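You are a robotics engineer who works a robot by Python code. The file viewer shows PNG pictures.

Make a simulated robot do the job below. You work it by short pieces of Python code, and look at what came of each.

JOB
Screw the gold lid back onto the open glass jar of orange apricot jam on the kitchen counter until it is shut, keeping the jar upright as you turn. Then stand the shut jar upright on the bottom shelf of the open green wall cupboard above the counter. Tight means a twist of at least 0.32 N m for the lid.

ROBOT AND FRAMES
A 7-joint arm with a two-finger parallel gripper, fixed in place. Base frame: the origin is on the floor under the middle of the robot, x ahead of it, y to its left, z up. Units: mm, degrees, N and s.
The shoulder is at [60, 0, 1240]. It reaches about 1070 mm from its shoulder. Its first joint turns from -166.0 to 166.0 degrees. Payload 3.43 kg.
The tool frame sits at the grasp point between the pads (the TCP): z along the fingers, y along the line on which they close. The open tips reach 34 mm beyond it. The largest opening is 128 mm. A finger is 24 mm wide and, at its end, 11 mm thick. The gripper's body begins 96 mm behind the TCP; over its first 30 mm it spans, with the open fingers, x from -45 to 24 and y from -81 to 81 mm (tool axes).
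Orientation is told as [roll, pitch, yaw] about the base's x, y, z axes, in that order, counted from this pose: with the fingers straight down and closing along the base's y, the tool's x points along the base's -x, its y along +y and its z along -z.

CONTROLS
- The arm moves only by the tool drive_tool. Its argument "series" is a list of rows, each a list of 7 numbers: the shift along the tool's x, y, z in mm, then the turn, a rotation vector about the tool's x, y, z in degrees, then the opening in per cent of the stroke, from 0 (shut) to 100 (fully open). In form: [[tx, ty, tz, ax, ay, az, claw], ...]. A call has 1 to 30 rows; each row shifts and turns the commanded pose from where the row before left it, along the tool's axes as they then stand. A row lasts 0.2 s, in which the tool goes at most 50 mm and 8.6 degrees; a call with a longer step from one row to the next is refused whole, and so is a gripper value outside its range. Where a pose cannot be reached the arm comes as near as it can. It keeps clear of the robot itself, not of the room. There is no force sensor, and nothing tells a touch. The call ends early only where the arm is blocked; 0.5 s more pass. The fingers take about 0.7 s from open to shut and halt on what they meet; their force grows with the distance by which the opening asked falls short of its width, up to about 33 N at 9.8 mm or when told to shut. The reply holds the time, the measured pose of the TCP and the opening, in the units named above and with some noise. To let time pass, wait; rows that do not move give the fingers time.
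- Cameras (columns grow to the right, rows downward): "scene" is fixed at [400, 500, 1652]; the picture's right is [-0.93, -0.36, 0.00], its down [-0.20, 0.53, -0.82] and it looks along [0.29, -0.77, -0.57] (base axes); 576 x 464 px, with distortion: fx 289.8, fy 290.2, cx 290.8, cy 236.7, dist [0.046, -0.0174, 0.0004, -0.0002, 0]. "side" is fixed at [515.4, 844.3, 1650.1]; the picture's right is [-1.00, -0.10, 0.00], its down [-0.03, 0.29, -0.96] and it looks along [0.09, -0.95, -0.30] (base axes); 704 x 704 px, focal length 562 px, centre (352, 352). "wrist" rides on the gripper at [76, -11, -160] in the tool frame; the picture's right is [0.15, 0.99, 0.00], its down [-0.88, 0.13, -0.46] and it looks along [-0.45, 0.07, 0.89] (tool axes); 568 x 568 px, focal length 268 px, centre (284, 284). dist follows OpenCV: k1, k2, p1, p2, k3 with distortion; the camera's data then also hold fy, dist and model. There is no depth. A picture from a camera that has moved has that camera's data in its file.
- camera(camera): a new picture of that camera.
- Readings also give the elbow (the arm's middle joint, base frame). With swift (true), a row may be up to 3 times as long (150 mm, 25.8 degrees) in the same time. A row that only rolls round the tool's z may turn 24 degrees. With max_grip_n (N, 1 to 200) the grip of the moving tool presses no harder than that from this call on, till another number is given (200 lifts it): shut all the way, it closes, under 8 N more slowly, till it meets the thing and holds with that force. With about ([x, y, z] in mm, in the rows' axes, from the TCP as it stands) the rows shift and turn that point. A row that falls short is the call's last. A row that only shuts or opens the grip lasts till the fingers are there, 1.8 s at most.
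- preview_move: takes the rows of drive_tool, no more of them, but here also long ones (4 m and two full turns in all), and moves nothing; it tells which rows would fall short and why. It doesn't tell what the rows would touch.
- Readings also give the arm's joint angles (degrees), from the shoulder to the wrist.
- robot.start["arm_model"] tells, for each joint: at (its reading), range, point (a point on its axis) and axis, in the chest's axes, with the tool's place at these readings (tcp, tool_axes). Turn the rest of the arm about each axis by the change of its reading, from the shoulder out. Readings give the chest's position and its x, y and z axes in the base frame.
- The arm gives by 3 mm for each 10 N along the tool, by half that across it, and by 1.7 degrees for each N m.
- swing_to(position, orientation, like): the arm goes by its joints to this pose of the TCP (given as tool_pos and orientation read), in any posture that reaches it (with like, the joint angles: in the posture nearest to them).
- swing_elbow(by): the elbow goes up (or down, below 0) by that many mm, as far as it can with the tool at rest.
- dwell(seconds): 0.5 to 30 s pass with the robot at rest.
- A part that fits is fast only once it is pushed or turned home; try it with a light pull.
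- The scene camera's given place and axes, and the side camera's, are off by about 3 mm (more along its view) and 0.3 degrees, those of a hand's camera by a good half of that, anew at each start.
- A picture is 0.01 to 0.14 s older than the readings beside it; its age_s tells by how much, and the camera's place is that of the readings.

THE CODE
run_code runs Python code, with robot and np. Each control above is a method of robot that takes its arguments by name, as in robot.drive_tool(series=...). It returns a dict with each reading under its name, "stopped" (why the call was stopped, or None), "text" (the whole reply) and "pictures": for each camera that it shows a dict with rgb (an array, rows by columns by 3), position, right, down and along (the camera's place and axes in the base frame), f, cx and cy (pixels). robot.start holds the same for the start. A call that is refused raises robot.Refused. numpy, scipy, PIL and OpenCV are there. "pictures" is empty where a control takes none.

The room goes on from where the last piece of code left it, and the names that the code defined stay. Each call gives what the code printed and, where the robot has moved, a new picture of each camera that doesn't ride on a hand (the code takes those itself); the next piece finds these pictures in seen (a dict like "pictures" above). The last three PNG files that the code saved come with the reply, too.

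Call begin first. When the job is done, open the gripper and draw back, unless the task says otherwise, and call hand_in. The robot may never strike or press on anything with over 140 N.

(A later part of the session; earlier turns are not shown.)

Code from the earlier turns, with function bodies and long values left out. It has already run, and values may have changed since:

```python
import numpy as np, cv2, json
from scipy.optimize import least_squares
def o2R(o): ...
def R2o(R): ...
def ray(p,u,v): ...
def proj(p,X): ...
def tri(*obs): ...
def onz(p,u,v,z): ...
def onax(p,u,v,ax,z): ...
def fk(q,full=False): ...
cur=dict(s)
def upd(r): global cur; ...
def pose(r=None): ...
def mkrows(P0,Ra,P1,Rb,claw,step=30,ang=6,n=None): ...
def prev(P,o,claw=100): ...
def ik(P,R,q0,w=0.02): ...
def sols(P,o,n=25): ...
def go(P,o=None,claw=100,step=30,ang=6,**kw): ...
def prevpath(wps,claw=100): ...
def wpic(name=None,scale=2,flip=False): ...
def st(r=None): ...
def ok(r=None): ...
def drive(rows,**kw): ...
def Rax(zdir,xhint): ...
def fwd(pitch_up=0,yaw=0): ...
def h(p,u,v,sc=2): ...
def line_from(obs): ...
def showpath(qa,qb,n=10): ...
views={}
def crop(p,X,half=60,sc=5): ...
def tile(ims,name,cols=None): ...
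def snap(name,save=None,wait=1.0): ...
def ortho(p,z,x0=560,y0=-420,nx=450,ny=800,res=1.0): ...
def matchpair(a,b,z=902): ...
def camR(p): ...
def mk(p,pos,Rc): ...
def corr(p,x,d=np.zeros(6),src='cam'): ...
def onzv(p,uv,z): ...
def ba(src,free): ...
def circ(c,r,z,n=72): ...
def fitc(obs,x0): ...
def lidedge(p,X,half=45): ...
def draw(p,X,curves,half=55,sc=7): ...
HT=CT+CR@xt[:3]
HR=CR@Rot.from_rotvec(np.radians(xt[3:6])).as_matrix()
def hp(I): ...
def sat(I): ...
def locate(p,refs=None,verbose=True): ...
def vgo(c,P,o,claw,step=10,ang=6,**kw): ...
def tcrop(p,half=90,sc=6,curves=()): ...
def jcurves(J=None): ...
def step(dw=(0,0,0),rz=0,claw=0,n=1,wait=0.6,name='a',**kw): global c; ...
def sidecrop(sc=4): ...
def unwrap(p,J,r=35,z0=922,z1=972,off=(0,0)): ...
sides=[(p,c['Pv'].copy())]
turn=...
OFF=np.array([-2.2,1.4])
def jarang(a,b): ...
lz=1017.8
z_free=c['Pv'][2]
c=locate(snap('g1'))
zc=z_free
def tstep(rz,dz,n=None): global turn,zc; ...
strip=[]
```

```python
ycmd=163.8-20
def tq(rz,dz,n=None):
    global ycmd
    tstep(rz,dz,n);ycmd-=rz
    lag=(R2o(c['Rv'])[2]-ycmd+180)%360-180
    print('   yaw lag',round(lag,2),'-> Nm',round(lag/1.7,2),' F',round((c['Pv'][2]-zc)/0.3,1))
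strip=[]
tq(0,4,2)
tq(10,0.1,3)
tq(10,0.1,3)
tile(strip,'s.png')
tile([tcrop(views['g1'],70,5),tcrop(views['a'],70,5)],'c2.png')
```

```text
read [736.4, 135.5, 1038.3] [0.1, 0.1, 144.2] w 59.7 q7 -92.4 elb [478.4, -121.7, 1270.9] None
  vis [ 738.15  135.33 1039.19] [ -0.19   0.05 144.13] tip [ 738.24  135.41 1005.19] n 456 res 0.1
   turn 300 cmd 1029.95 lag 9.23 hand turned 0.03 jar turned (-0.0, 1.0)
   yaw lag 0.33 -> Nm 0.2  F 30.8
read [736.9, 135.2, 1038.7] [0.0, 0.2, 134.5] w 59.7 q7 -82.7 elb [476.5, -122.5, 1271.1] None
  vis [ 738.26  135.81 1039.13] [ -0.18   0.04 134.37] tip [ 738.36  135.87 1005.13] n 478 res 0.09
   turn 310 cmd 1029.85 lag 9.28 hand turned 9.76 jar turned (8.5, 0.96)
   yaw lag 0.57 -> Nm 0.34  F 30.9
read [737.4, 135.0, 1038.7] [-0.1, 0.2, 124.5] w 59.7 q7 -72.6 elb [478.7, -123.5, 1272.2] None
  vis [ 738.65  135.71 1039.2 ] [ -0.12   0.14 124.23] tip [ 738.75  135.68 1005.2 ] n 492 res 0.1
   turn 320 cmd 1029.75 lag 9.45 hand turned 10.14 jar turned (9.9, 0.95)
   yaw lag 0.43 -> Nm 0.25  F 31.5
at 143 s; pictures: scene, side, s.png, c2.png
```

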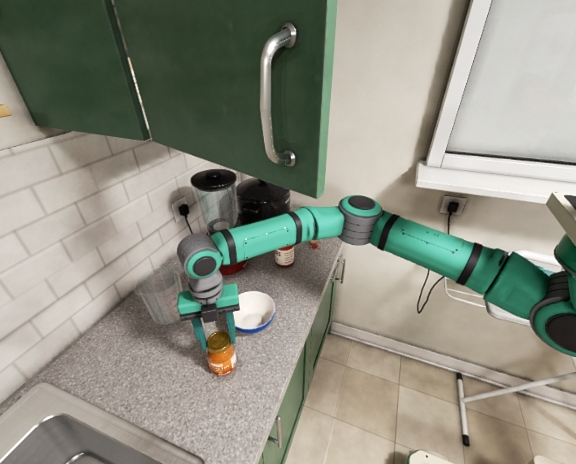

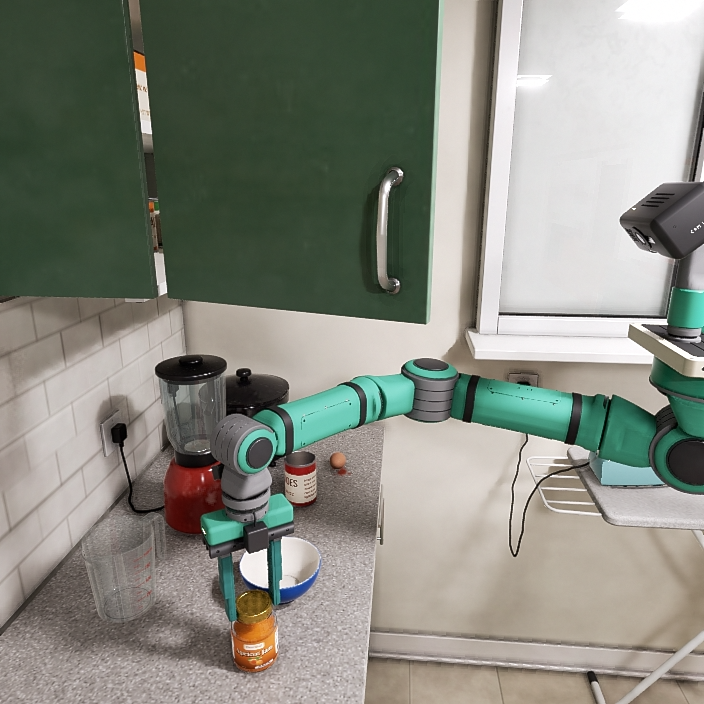

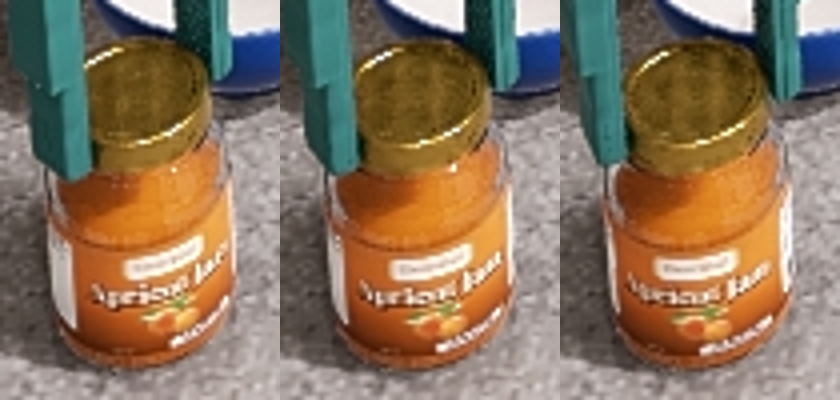

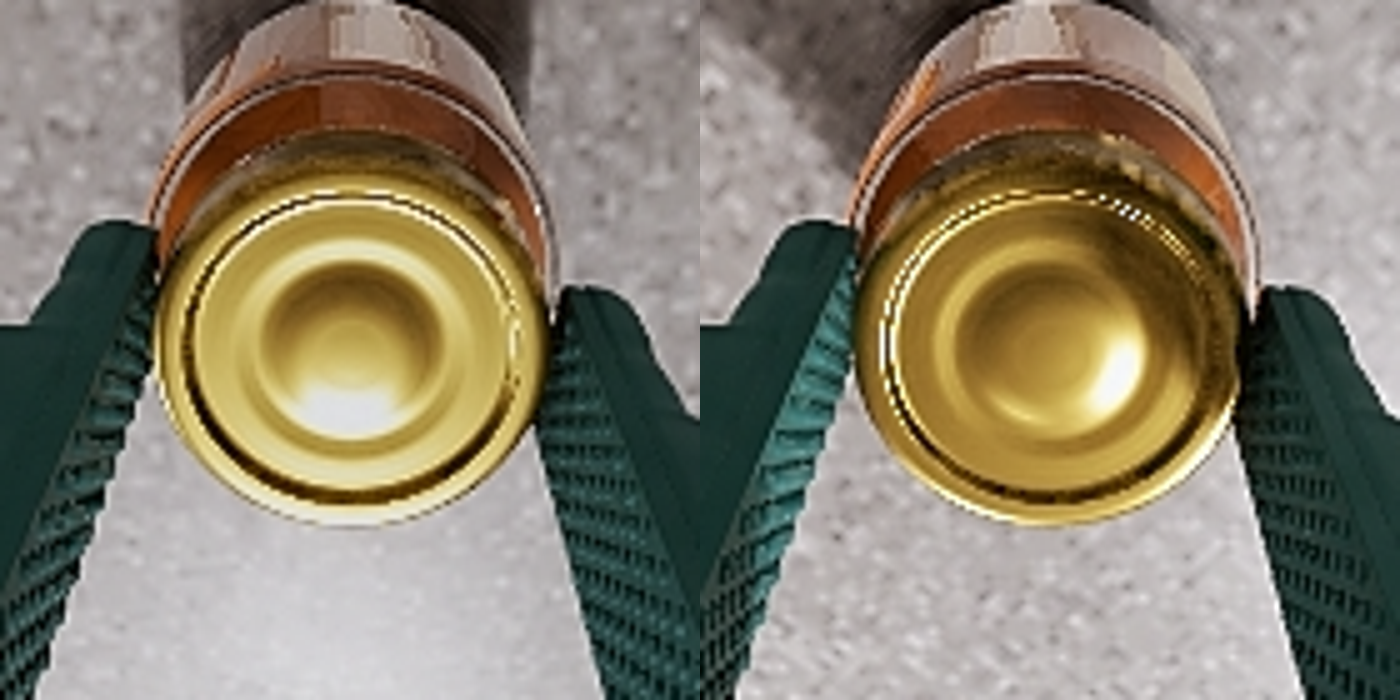

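```python
strip=[]
tq(0,4.3,3)
if c['Pv'][2]>1038.3:
    tq(8,0.05,4)
    if c['Pv'][2]>1038.0: tq(8,0.05,4)
tile(strip,'s.png')
tile([tcrop(views['g1'],70,5),tcrop(views['a'],70,5)],'c2.png')
```

```text
read [737.3, 135.0, 1038.7] [-0.2, 0.2, 124.1] w 59.7 q7 -72.3 elb [478.7, -123.5, 1272.2] None
  vis [ 738.56  135.64 1039.15] [ -0.27   0.12 123.98] tip [ 738.73  135.67 1005.15] n 475 res 0.09
   turn 320 cmd 1025.45 lag 13.7 hand turned 0.25 jar turned (0.2, 1.0)
   yaw lag 0.18 -> Nm 0.11  F 45.7
read [737.4, 135.7, 1038.4] [-0.1, 0.2, 116.3] w 59.6 q7 -64.5 elb [478.6, -123.0, 1274.1] None
  vis [ 738.62  136.22 1038.97] [ -0.25  -0.05 116.19] tip [ 738.74  136.31 1004.97] n 515 res 0.09
   turn 328 cmd 1025.4 lag 13.56 hand turned 7.8 jar turned (5.1, 0.96)
   yaw lag 0.39 -> Nm 0.23  F 45.2
read [738.5, 136.3, 1038.6] [-0.1, 0.1, 108.5] w 59.6 q7 -56.7 elb [479.3, -121.9, 1271.6] None
  vis [ 738.58  136.36 1038.87] [ -0.19  -0.17 108.35] tip [ 738.65  136.49 1004.87] n 488 res 0.07
   turn 336 cmd 1025.35 lag 13.51 hand turned 7.84 jar turned (8.1, 0.96)
   yaw lag 0.55 -> Nm 0.32  F 45.0
at 148 s; pictures: scene, side, s.png, c2.png
```

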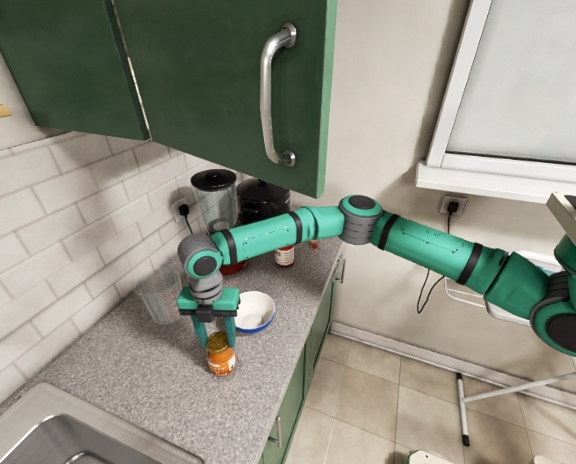

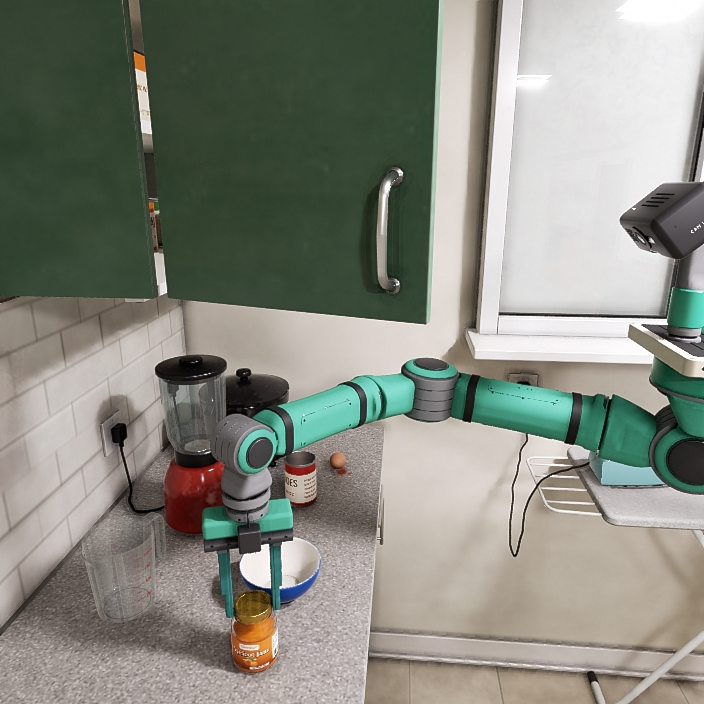

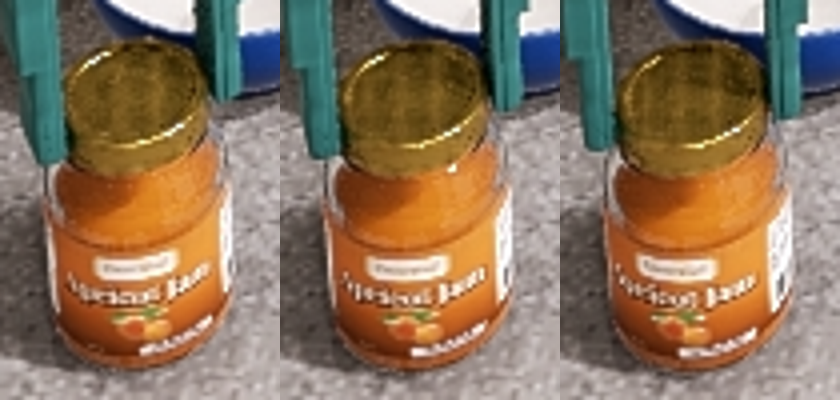

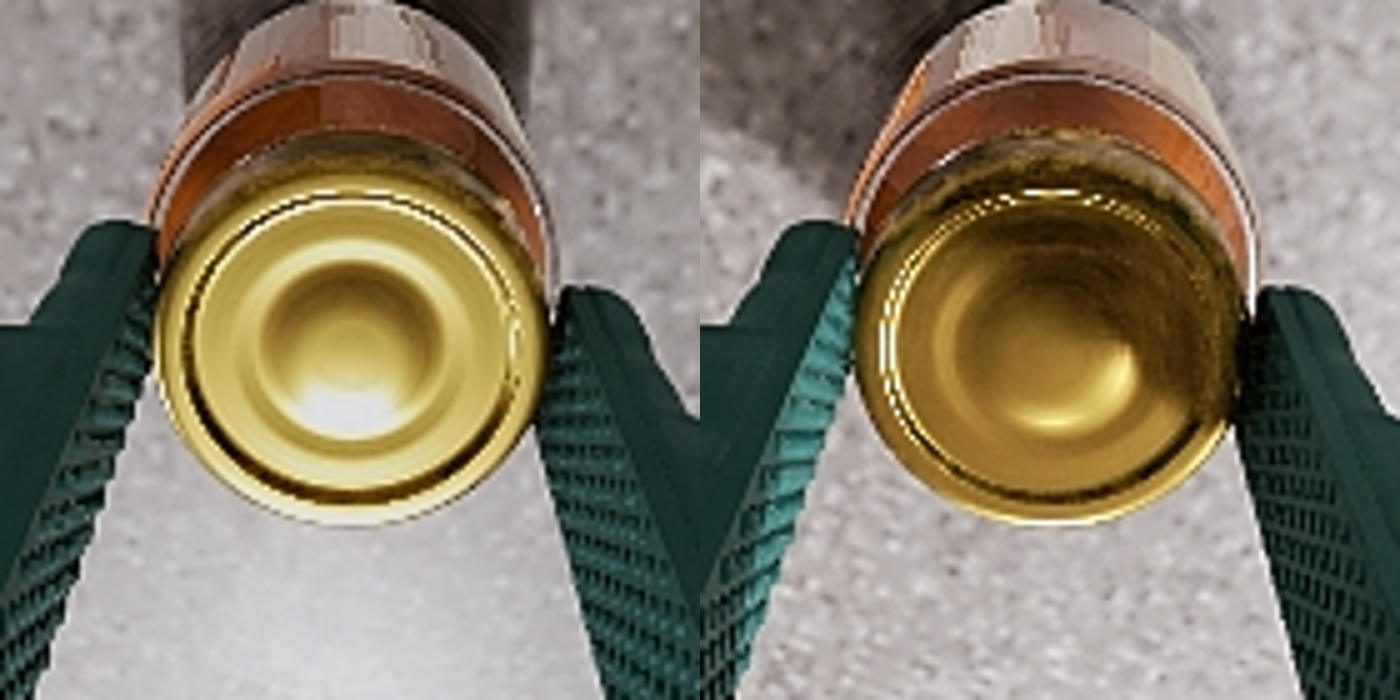

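```python
import io,contextlib
LOG=[]
def q_(rz,dz,n=None):
    with contextlib.redirect_stdout(io.StringIO()): tq(rz,dz,n)
    lag=(R2o(c['Rv'])[2]-ycmd+180)%360-180;F=(c['Pv'][2]-zc)/0.3;ja=jarang(sides[-2],sides[-1])[0]
    LOG.append((rz,F,lag,ja,ycmd))
    with np.printoptions(precision=2): print('rz',rz,'F',round(F,1),'lag',round(lag,2),'jar',ja,'P',c['Pv'],R2o(c['Rv']),'w',cur['gripper_width'],'ok',ok())
strip=[]
for i in range(2):
    z0=c['Pv'][2];q_(0,2,2)
    if z0-c['Pv'][2]>0.5: break
else:
    for i in range(5):
        z0=c['Pv'][2];q_(4,0,2)
        if z0-c['Pv'][2]>0.6: break
tile(strip[-4:],'s.png')
tile([tcrop(views['g1'],70,5),tcrop(views['a'],70,5)],'c2.png')
```

```text
rz 0 F 51.1 lag 0.3 jar -0.2 P [ 738.71  136.44 1038.68] [  0.03  -0.12 108.1 ] w 59.3 ok True
rz 0 F 54.4 lag 0.02 jar 0.2 P [ 738.58  136.36 1037.68] [ -0.18  -0.19 107.82] w 59.8 ok True
at 151 s; pictures: scene, side, s.png, c2.png
```

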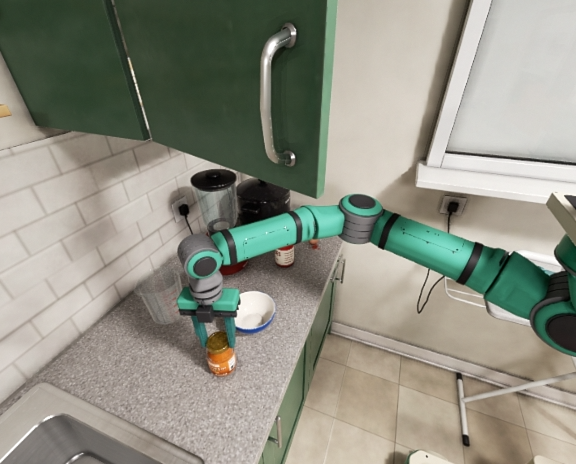

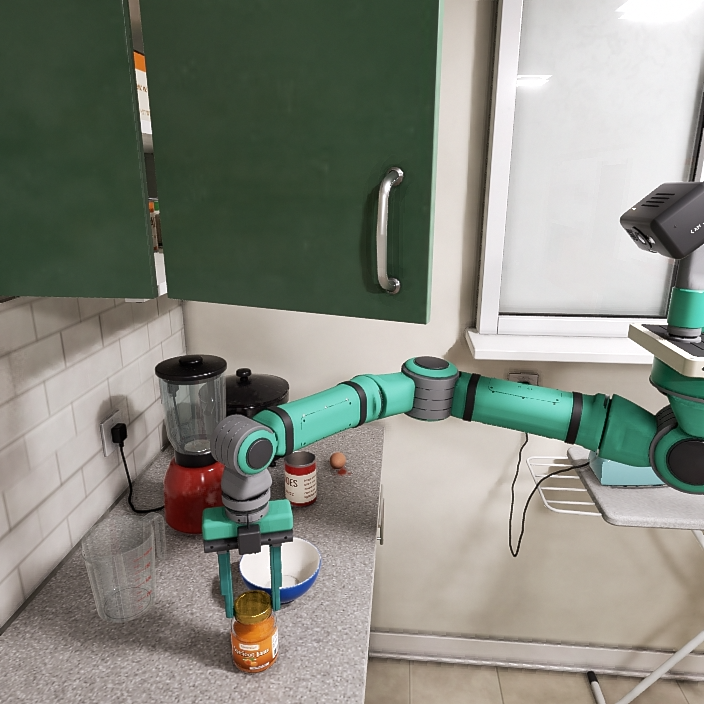

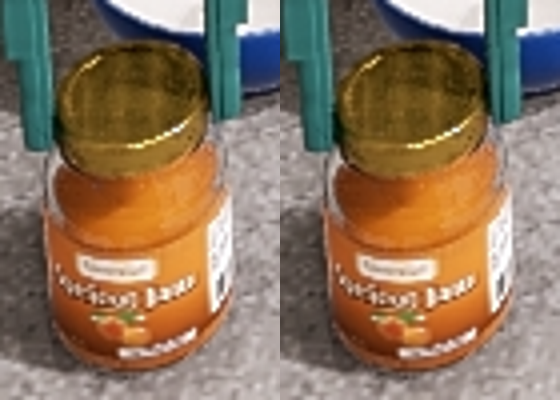

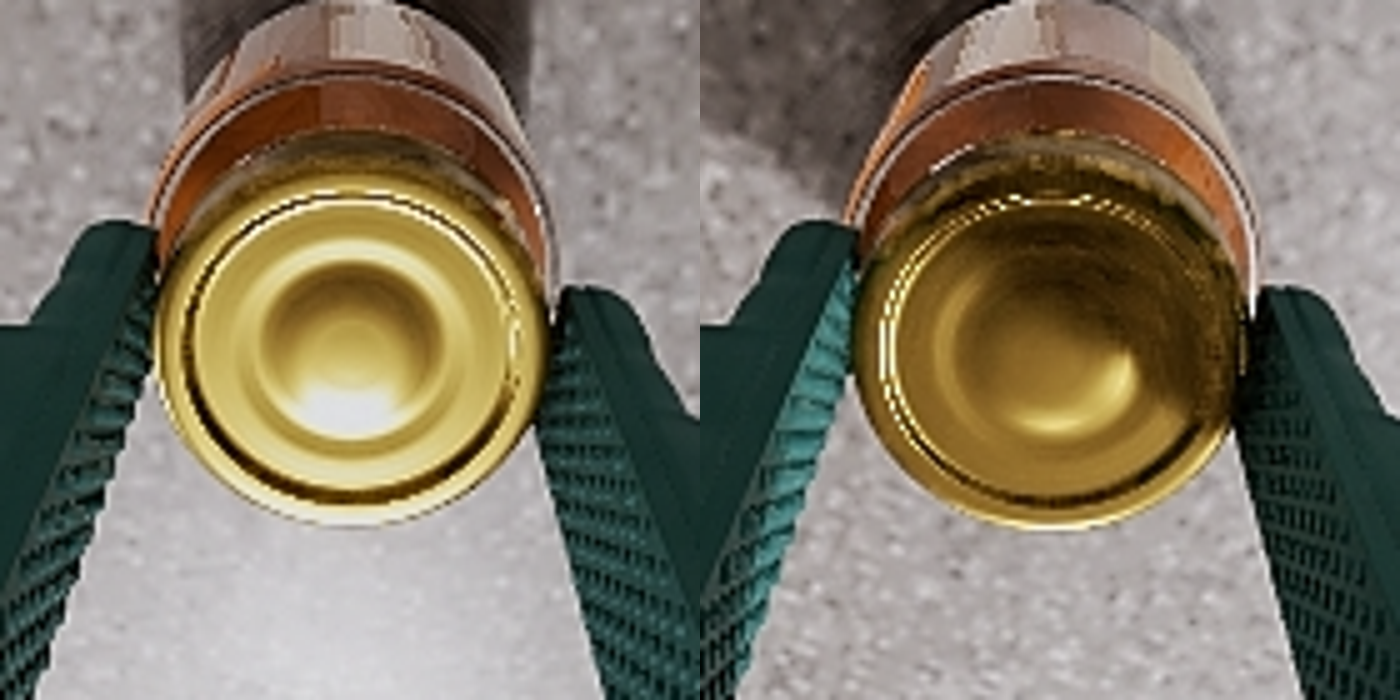

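```python
def quick():
    p=dict(robot.camera(camera='wrist')['pictures']['wrist']);p['P'],p['R']=pose();return p
def lagof(cc): return round((R2o(cc['Rv'])[2]-ycmd+180)%360-180,2)
def reltool(p):
    # unwrap of the jar's label as seen from the hand
    t=mk(p,HT,HR);th=np.radians(np.arange(-55,55.01,0.25));zs=np.arange(0,50,2.)
    T,Z=np.meshgrid(th,zs);z0=p['vz']-972
    pts=np.stack([35*np.cos(T).ravel(),35*np.sin(T).ravel(),z0+Z.ravel()],1)
    uv=proj(t,pts).reshape(len(zs),len(th),2).astype(np.float32)
    return cv2.remap(p['rgb'],uv[...,0],uv[...,1],cv2.INTER_CUBIC)
strip=[]
q_(0,-2.2,2)
for i in range(4):
    drive([[0,0,0,0,0,2.5,0]]*2);ycmd-=5;turn+=5
    ps=[quick()];t0=cur['t']
    upd(robot.dwell(seconds=0.5));ps.append(quick())
    upd(robot.dwell(seconds=1.5));ps.append(quick())
    cs=[locate(p,verbose=False) for p in ps];c=cs[-1];views['a']=ps[-1]
    strip.append(sidecrop());sides.append((robot.camera(camera='side')['pictures']['side'],c['Pv'].copy()))
    print([lagof(x) for x in cs],'z',c['Pv'].round(2),'F',round((c['Pv'][2]-zc)/0.3,1),'jar',jarang(sides[-2],sides[-1]))
    if c['Pv'][2]<1036.5: break
tile(strip,'s.png')
tile([tcrop(views['g1'],70,5),tcrop(views['a'],70,5)],'c2.png')
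```

```text
rz 0 F 46.9 lag -0.02 jar -0.3 P [ 738.82  136.3  1037.61] [  0.    -0.22 107.78] w 59.8 ok True
[np.float64(1.29), np.float64(0.75), np.float64(0.36)] z [ 738.7  136.4 1036.8] F 44.3 jar (3.8, 0.96)
[np.float64(0.94), np.float64(0.66), np.float64(0.45)] z [ 738.6  136.1 1036.7] F 43.8 jar (4.7, 0.96)
[np.float64(0.95), np.float64(0.59), np.float64(0.33)] z [ 738.3  135.8 1036.4] F 42.9 jar (5.0, 0.95)
at 160 s; pictures: scene, side, s.png, c2.png
```

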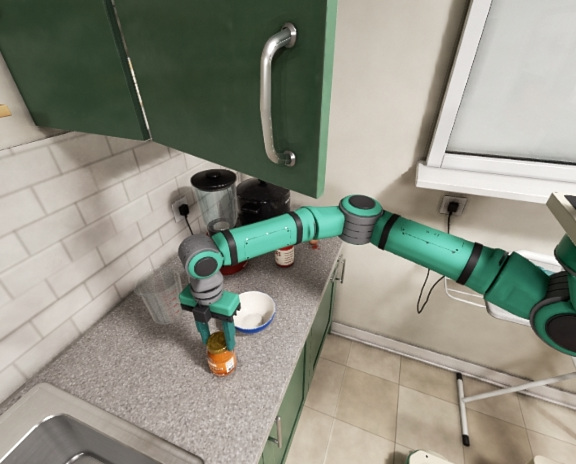

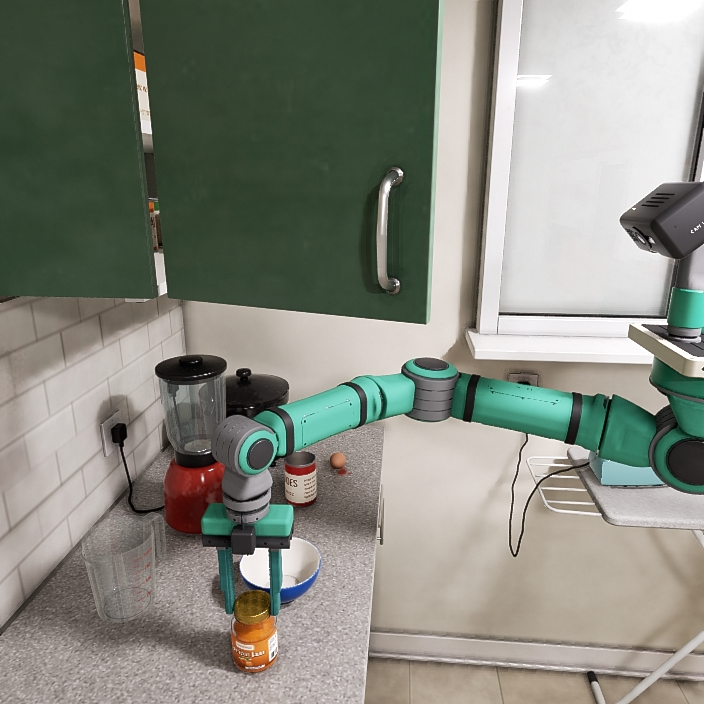

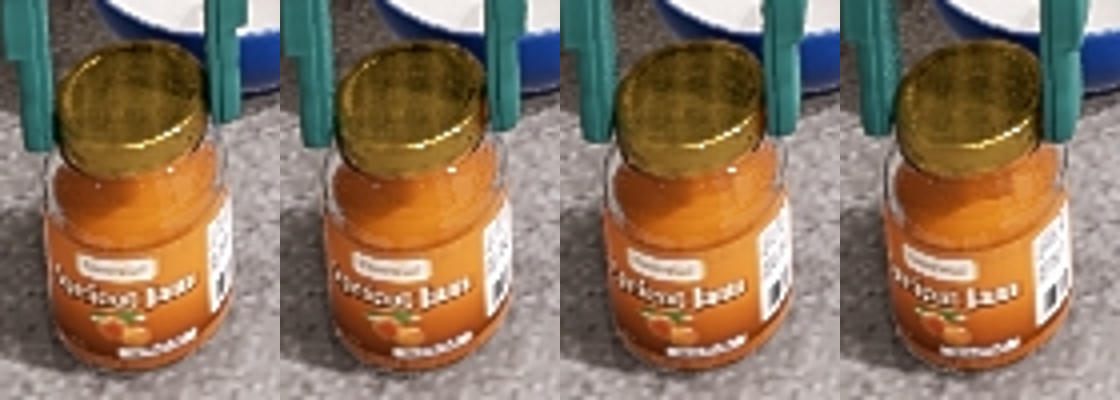

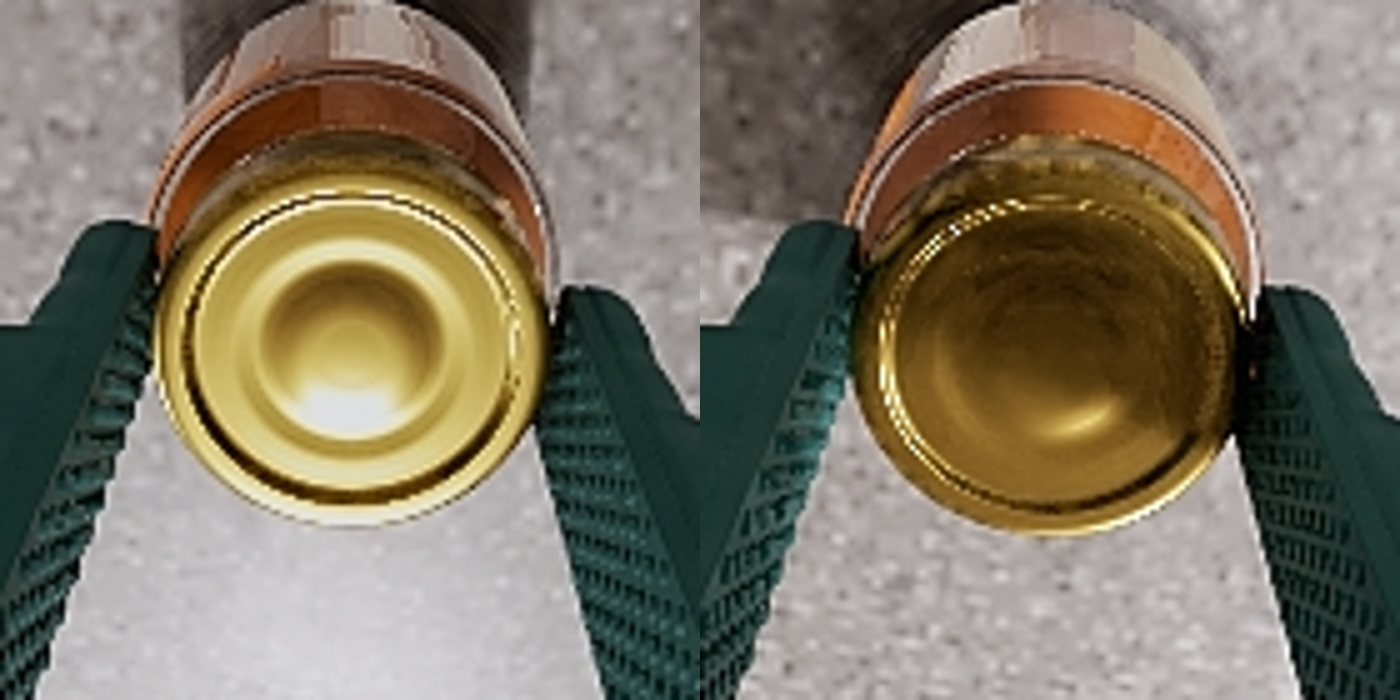

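```python
strip=[]
q_(0,-(c['Pv'][2]-zc),4)
for i in range(3):
    drive([[0,0,0,0,0,2.5,0]]*2);ycmd-=5;turn+=5
    ps=[quick()];t0=cur['t']
    upd(robot.dwell(seconds=0.5));ps.append(quick())
    upd(robot.dwell(seconds=1.5));ps.append(quick())
    cs=[locate(p,verbose=False) for p in ps];c=cs[-1];views['a']=ps[-1]
    strip.append(sidecrop());sides.append((robot.camera(camera='side')['pictures']['side'],c['Pv'].copy()))
    print([float(lagof(x)) for x in cs],'z',c['Pv'].round(2),'F',round((c['Pv'][2]-zc)/0.3,1),'jar',jarang(sides[-2],sides[-1]))
tile(strip,'s.png')
```

```text
rz 0 F 0.5 lag 0.28 jar -0.6 P [ 738.72  135.83 1036.58] [ 0.01 -0.27 93.08] w 59.4 ok True
[0.33, 0.32, 0.31] z [ 738.5  135.2 1036.6] F 0.6 jar (5.1, 0.97)
[0.29, 0.3, 0.32] z [ 737.9  135.2 1036.5] F 0.3 jar (5.8, 0.96)
[0.29, 0.3, 0.29] z [ 738.3  135.1 1037.1] F 2.2 jar (4.4, 0.95)
at 170 s; pictures: scene, side, s.png
```

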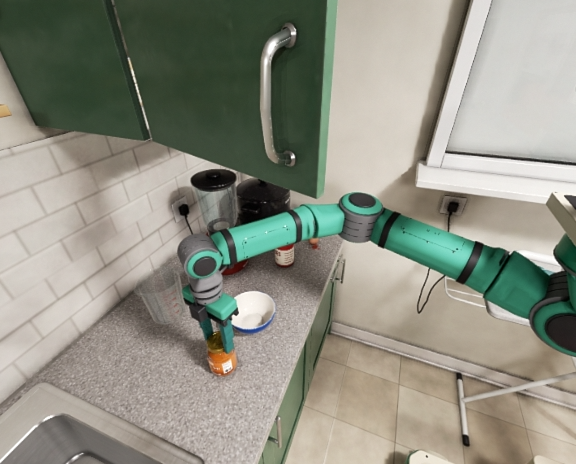

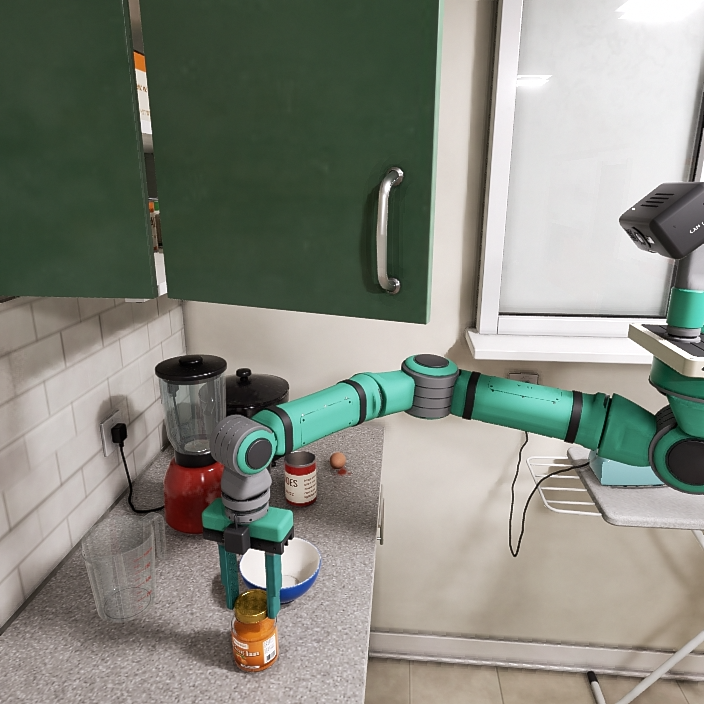

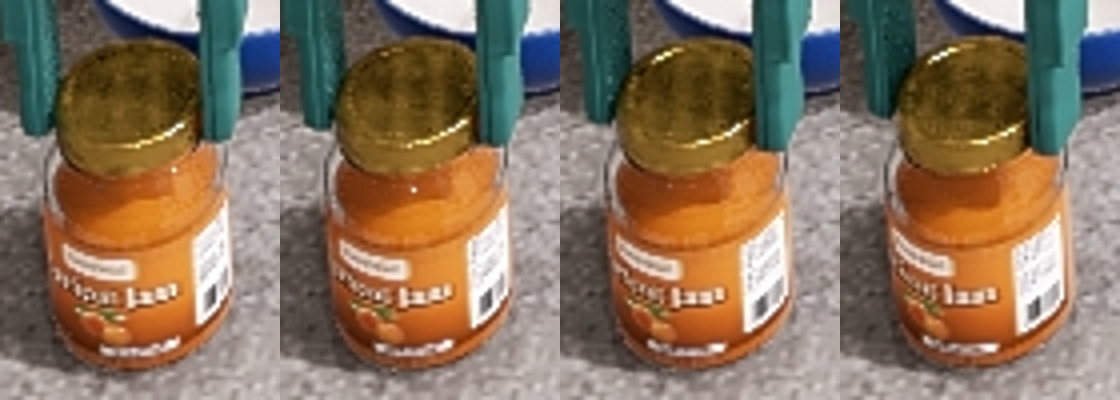

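```python
drive([[0,0,0,0,0,0,58]])
c=locate(snap('a'))
step((0,0,1039.6-c['Pv'][2]),claw=58)
z_free=c['Pv'][2]
drive([[0,0,0,0,0,0,50]]+[[0,0,0,0,0,0,48]]*2+[[0,0,0,0,0,0,0]]);st()
c=locate(snap('g2'));zc=z_free;print('lag now',lagof(c))
strip=[]
q_(0,13.5,5)
def relang(pa,za,pb,zb):
    pa=dict(pa,vz=za);pb=dict(pb,vz=zb)
    def g(p):
        x=cv2.cvtColor(reltool(p),cv2.COLOR_RGB2GRAY).astype(np.float32)[3:20].mean(0)
        return np.gradient(cv2.GaussianBlur(x[None],(0,0),3)[0])
    A,B=g(pa),g(pb);sc=[]
    for k in range(-40,41):
        x=A[60:-60];y=B[60+k:len(B)-60+k];sc.append((x*y).sum()/np.sqrt((x*x).sum()*(y*y).sum()))
    k=int(np.argmax(sc));return (k-40)*0.25,round(float(sc[k]),2)
ref=(views['a'],c['Pv'][2])
for i in range(3):
    drive([[0,0,0,0,0,3,0]]*4);ycmd-=12;turn+=12
    ps=[quick()]
    upd(robot.dwell(seconds=0.5));ps.append(quick())
    cs=[locate(p,verbose=False) for p in ps];c=cs[-1];views['a']=ps[-1]
    strip.append(sidecrop());sides.append((robot.camera(camera='side')['pictures']['side'],c['Pv'].copy()))
    print([float(lagof(x)) for x in cs],'z',c['Pv'].round(2),'F',round((c['Pv'][2]-zc)/0.3,1),'jar',jarang(sides[-2],sides[-1]),'rel',relang(*ref,views['a'],c['Pv'][2]))
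    if c['Pv'][2]<1037.5: break
tile(strip,'s.png')
tile([tcrop(views['g2'],70,5),tcrop(views['a'],70,5)],'c2.png')
```

```text
a [737.9, 135.7, 1036.1] [0.2, 0.1, 78.3] cam in tool [  76.8  -12.1 -160.6] [-452.    65.7  889.6] [144.4 989.5   0.3]
  vis [ 738.43  135.38 1037.38] [ 0.16 -0.07 78.09] tip [ 738.34  135.45 1003.38] n 438 res 0.05
read [737.2, 134.8, 1039.1] [0.2, 0.1, 78.3] w 74.2 q7 -26.7 elb [477.1, -123.2, 1282.8] None
  vis [ 738.38  134.83 1039.33] [ 0.16 -0.07 78.09] tip [ 738.3   134.9  1005.33] n 441 res 0.05
t 175.5 pos [736.6, 134.8, 1039.1] ori [-0.1, -0.1, 78.3] w 59.1 q [21.8, 95.6, -92.5, 73.7, 95.9, -90.2, -26.5] elbow [477.8, -124.3, 1280.4] stopped None {} [200.0, -140.0]
g2 [736.6, 134.9, 1039.1] [-0.1, 0.0, 78.3] cam in tool [  75.9  -13.1 -159.8] [-450.    67.2  890.5] [143.9 989.6  -1.9]
  vis [ 737.81  134.87 1039.28] [ 0.01 -0.06 78.07] tip [ 737.82  134.9  1005.28] n 420 res 0.05
lag now 0.27
rz 0 F 44.3 lag 0.33 jar 1.1 P [ 737.72  135.   1039.11] [ 0.   -0.02 78.13] w 59.1 ok True
[0.86, 0.68] z [ 739.2  135.6 1039.1] F 44.1 jar (12.6, 0.96) rel (-4.0, 0.65)
[0.8, 0.63] z [ 739.2  136.  1038.7] F 42.9 jar (11.8, 0.97) rel (-8.75, 0.73)
[0.88, 0.74] z [ 739.1  136.3 1038.7] F 42.9 jar (12.4, 0.97) rel (-7.5, 0.67)
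at 183 s; pictures: scene, side, s.png, c2.png
```

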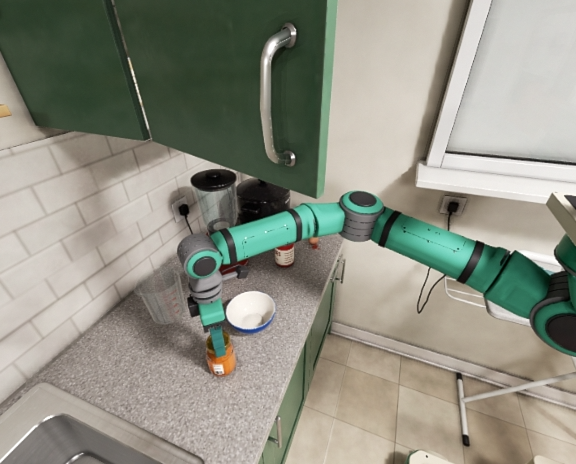

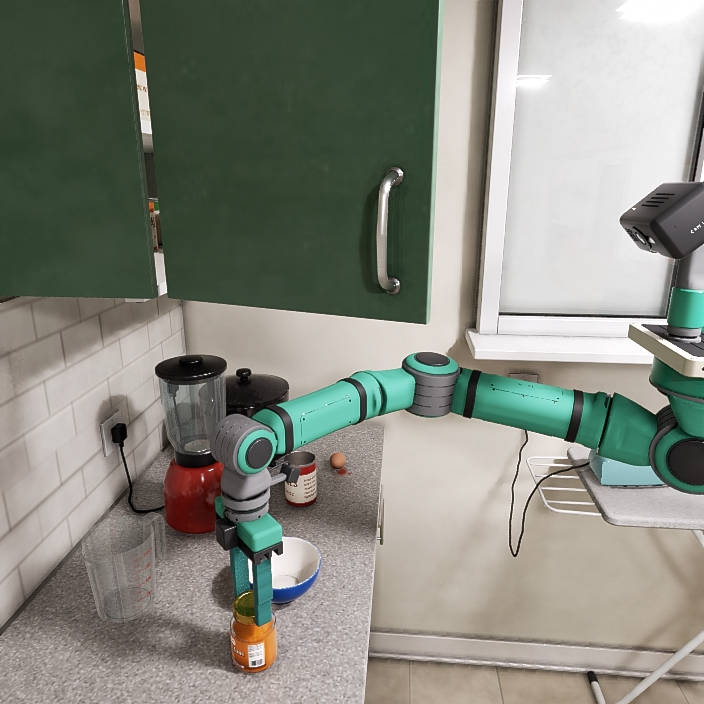

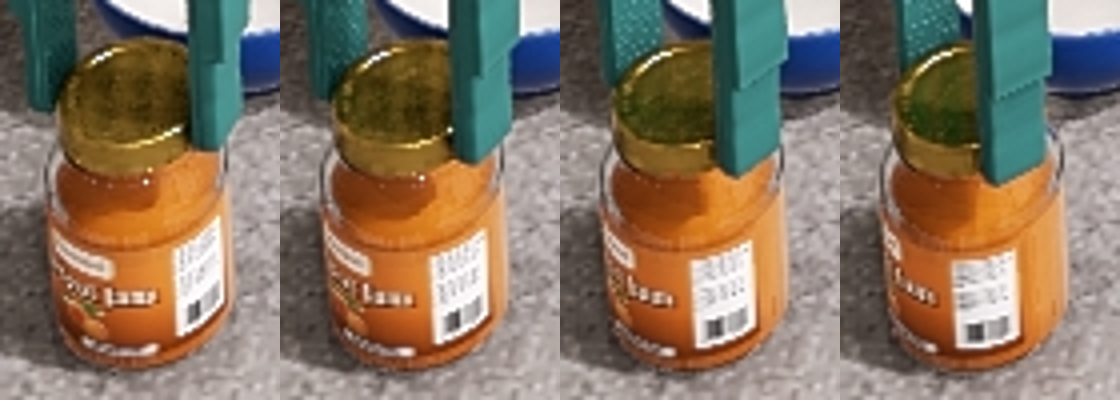

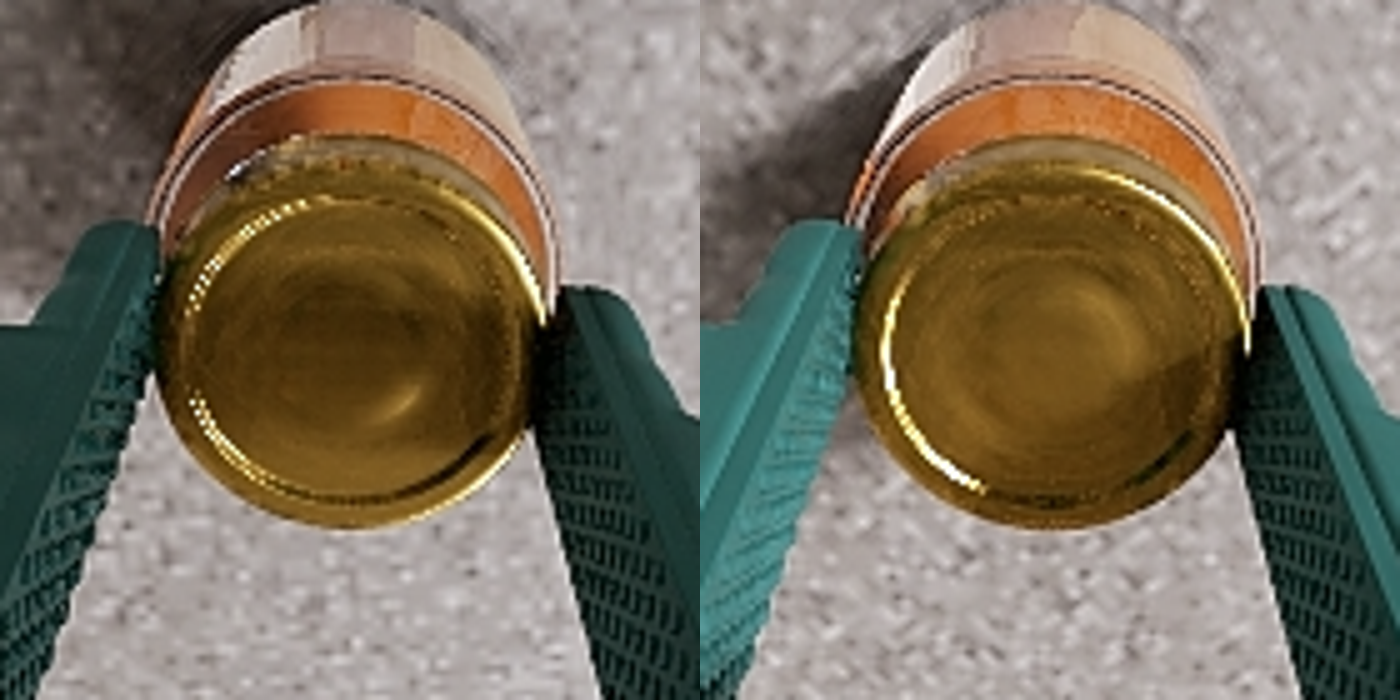

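```python
q_(0,-(c['Pv'][2]-zc),4)
drive([[0,0,0,0,0,0,60]])
c=locate(snap('a'));print(lagof(c))
step((0,0,22),claw=60,n=3)
lz=1017.6
def lidfit(cc,lz,c0):
    # fit the top circle from the far edge and both sides of the gold outline
    p=cc;u,v=proj(p,[*c0,lz])[0]
    big=cv2.resize(p['rgb'],None,fx=4,fy=4,interpolation=cv2.INTER_CUBIC);hsv=cv2.cvtColor(big,cv2.COLOR_RGB2HSV)
    pts=[]
    Rt=cc['Rv']
    for a in np.radians(np.arange(115,246,5)):
        d=Rt[:2,0]*np.cos(a)+Rt[:2,1]*np.sin(a);rs=np.arange(24,36,0.1)
        X=np.c_[np.array(c0)+rs[:,None]*d,np.full(len(rs),lz)];uv=((proj(p,X)+.5)*4-.5).round().astype(int)
        sv=hsv[uv[:,1],uv[:,0]].astype(float);g=(sv[:,1]>60)&(sv[:,0]>15)&(sv[:,0]<40)
        if g.any() and not g[-1]: pts.append(X[np.where(g)[0].max(),:2])
    pts=np.array(pts)
    so=least_squares(lambda x:np.linalg.norm(pts-x,axis=1)-29.5,c0,loss='soft_l1',f_scale=0.3)
    return so.x,len(pts),np.std(so.fun)
LC=lidfit(c,lz,[739,136]);print(LC)
tile([draw(c,[*LC[0],lz],[(circ(LC[0],30,lz-14),(255,0,0)),(circ(LC[0],29.3,lz),(0,0,255))],70,7)],'c.png')
```

```text
rz 0 F 0.5 lag 0.36 jar 0.5 P [ 738.76  135.66 1038.86] [-0.08  0.04 42.16] w 59.1 ok True
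a [738.1, 135.8, 1038.5] [0.0, 0.4, 42.2] cam in tool [  76.3  -12.8 -160.2] [-450.1   67.9  890.4] [148.3 989.   -0.5]
  vis [ 738.52  135.34 1038.65] [ 0.06  0.45 42.16] tip [ 738.3   135.19 1004.65] n 413 res 0.06
0.36
read [737.7, 135.5, 1060.5] [0.0, 0.4, 42.2] w 77.3 q7 8.8 elb [476.3, -120.2, 1293.8] None
  vis [ 739.13  134.59 1060.66] [ 0.07  0.39 42.16] tip [ 738.93  134.47 1026.66] n 450 res 0.06
(array([738.7, 135.6]), 27, np.float64(0.28271866469057866))
at 188 s; pictures: scene, side, c.png
```

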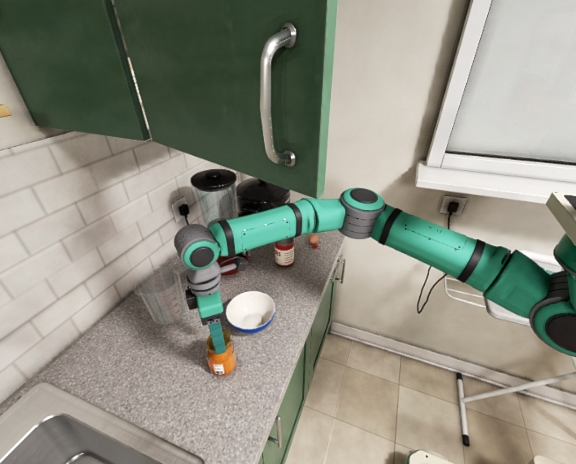

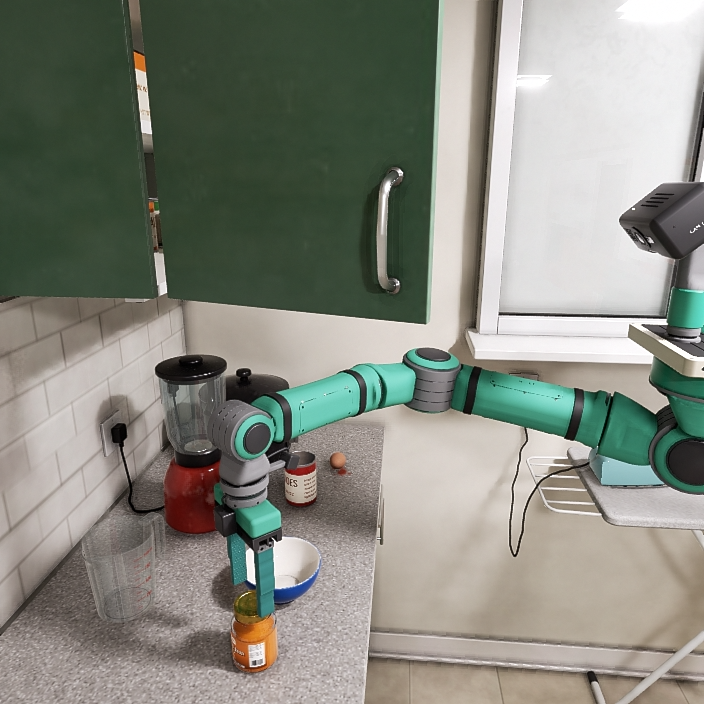

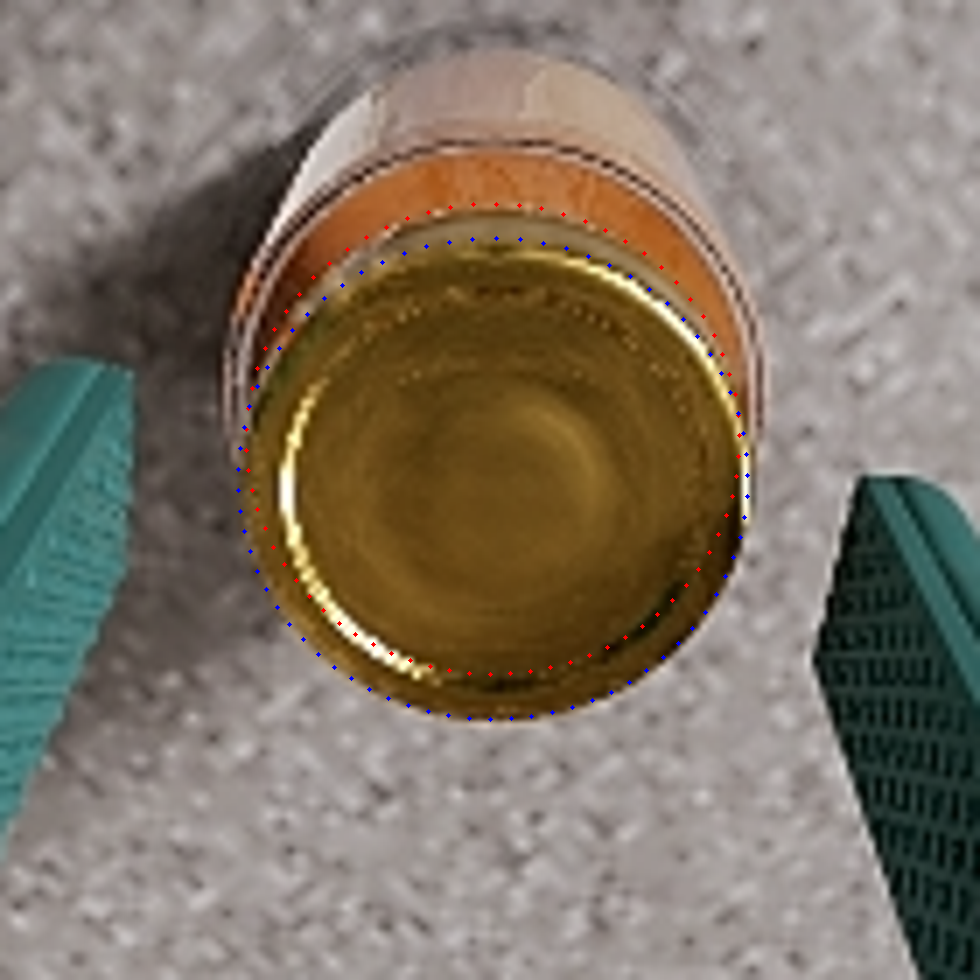

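```python
vgo(c,[738.6,135.4,1059],[0,0,110],23,ang=8)
c=locate(snap('a'))
vgo(c,[738.6,135.4,1055],[0,0,110],23)
c=locate(snap('a'))
zc=c['Pv'][2]
for i in range(5):
    d=np.array([738.6,135.4])-(c['Pv']+34*c['Rv'][:,2])[:2]
    step((*(0.5*d if i<2 else 0*d),-1.5),claw=23);zc-=1.5
    print('   lag',round(c['Pv'][2]-zc,2))
    if c['Pv'][2]-zc>1.2: break
tile([tcrop(views['a'],70,5),sidecrop(7).resize((490,700))],'c2.png')
```

```text
t 190.3 pos [737.3, 136.5, 1059.4] ori [-0.4, 0.1, 110.1] w 29.6 q [21.8, 95.9, -90.1, 73.7, 95.2, -92.2, -58.1] elbow [476.2, -123.7, 1287.1] stopped None {} [230.0, -110.0]
a [737.2, 136.6, 1059.3] [-0.4, 0.0, 110.0] cam in tool [  76.8  -11.3 -159.6] [-449.1   66.3  891.1] [144.4 989.6  -0.9]
  vis [ 738.02  136.26 1059.04] [ -0.52  -0.11 109.75] tip [ 738.29  136.42 1025.04] n 520 res 0.07
t 191.8 pos [738.4, 136.4, 1055.3] ori [0.2, 0.0, 110.5] w 29.6 q [21.5, 95.5, -90.2, 73.0, 95.3, -92.5, -58.8] elbow [474.6, -121.5, 1282.4] stopped None {} [230.0, -110.0]
a [738.4, 136.0, 1055.2] [0.2, 0.1, 110.5] cam in tool [  77.   -10.3 -159.1] [-451.2   65.9  889.9] [144.3 989.5  -0.2]
  vis [ 738.35  135.25 1054.68] [  0.13  -0.06 110.26] tip [ 738.27  135.26 1020.68] n 491 res 0.07
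read [738.4, 135.5, 1053.5] [0.2, 0.1, 110.5] w 29.6 q7 -58.9 elb [477.0, -120.6, 1280.0] None
  vis [ 738.31  134.68 1053.64] [  0.13  -0.09 110.25] tip [ 738.22  134.7  1019.64] n 512 res 0.08
   lag 0.46
read [737.7, 135.7, 1051.5] [0.2, 0.1, 110.5] w 29.6 q7 -58.7 elb [479.1, -122.8, 1277.1] None
  vis [ 737.86  135.1  1051.59] [  0.12  -0.08 110.26] tip [ 737.77  135.12 1017.59] n 512 res 0.08
   lag -0.09
read [738.0, 134.6, 1050.6] [0.1, 0.1, 110.3] w 29.6 q7 -58.7 elb [478.4, -123.0, 1279.5] None
  vis [ 738.39  135.02 1050.94] [  0.02  -0.03 110.21] tip [ 738.37  135.03 1016.94] n 514 res 0.08
   lag 0.76
read [738.0, 134.5, 1050.5] [0.0, 0.0, 110.4] w 29.6 q7 -58.8 elb [478.4, -123.0, 1279.5] None
  vis [ 738.47  134.88 1050.88] [  0.01  -0.13 110.25] tip [ 738.44  134.95 1016.88] n 509 res 0.08
   lag 2.2
at 197 s; pictures: scene, side, c2.png
```

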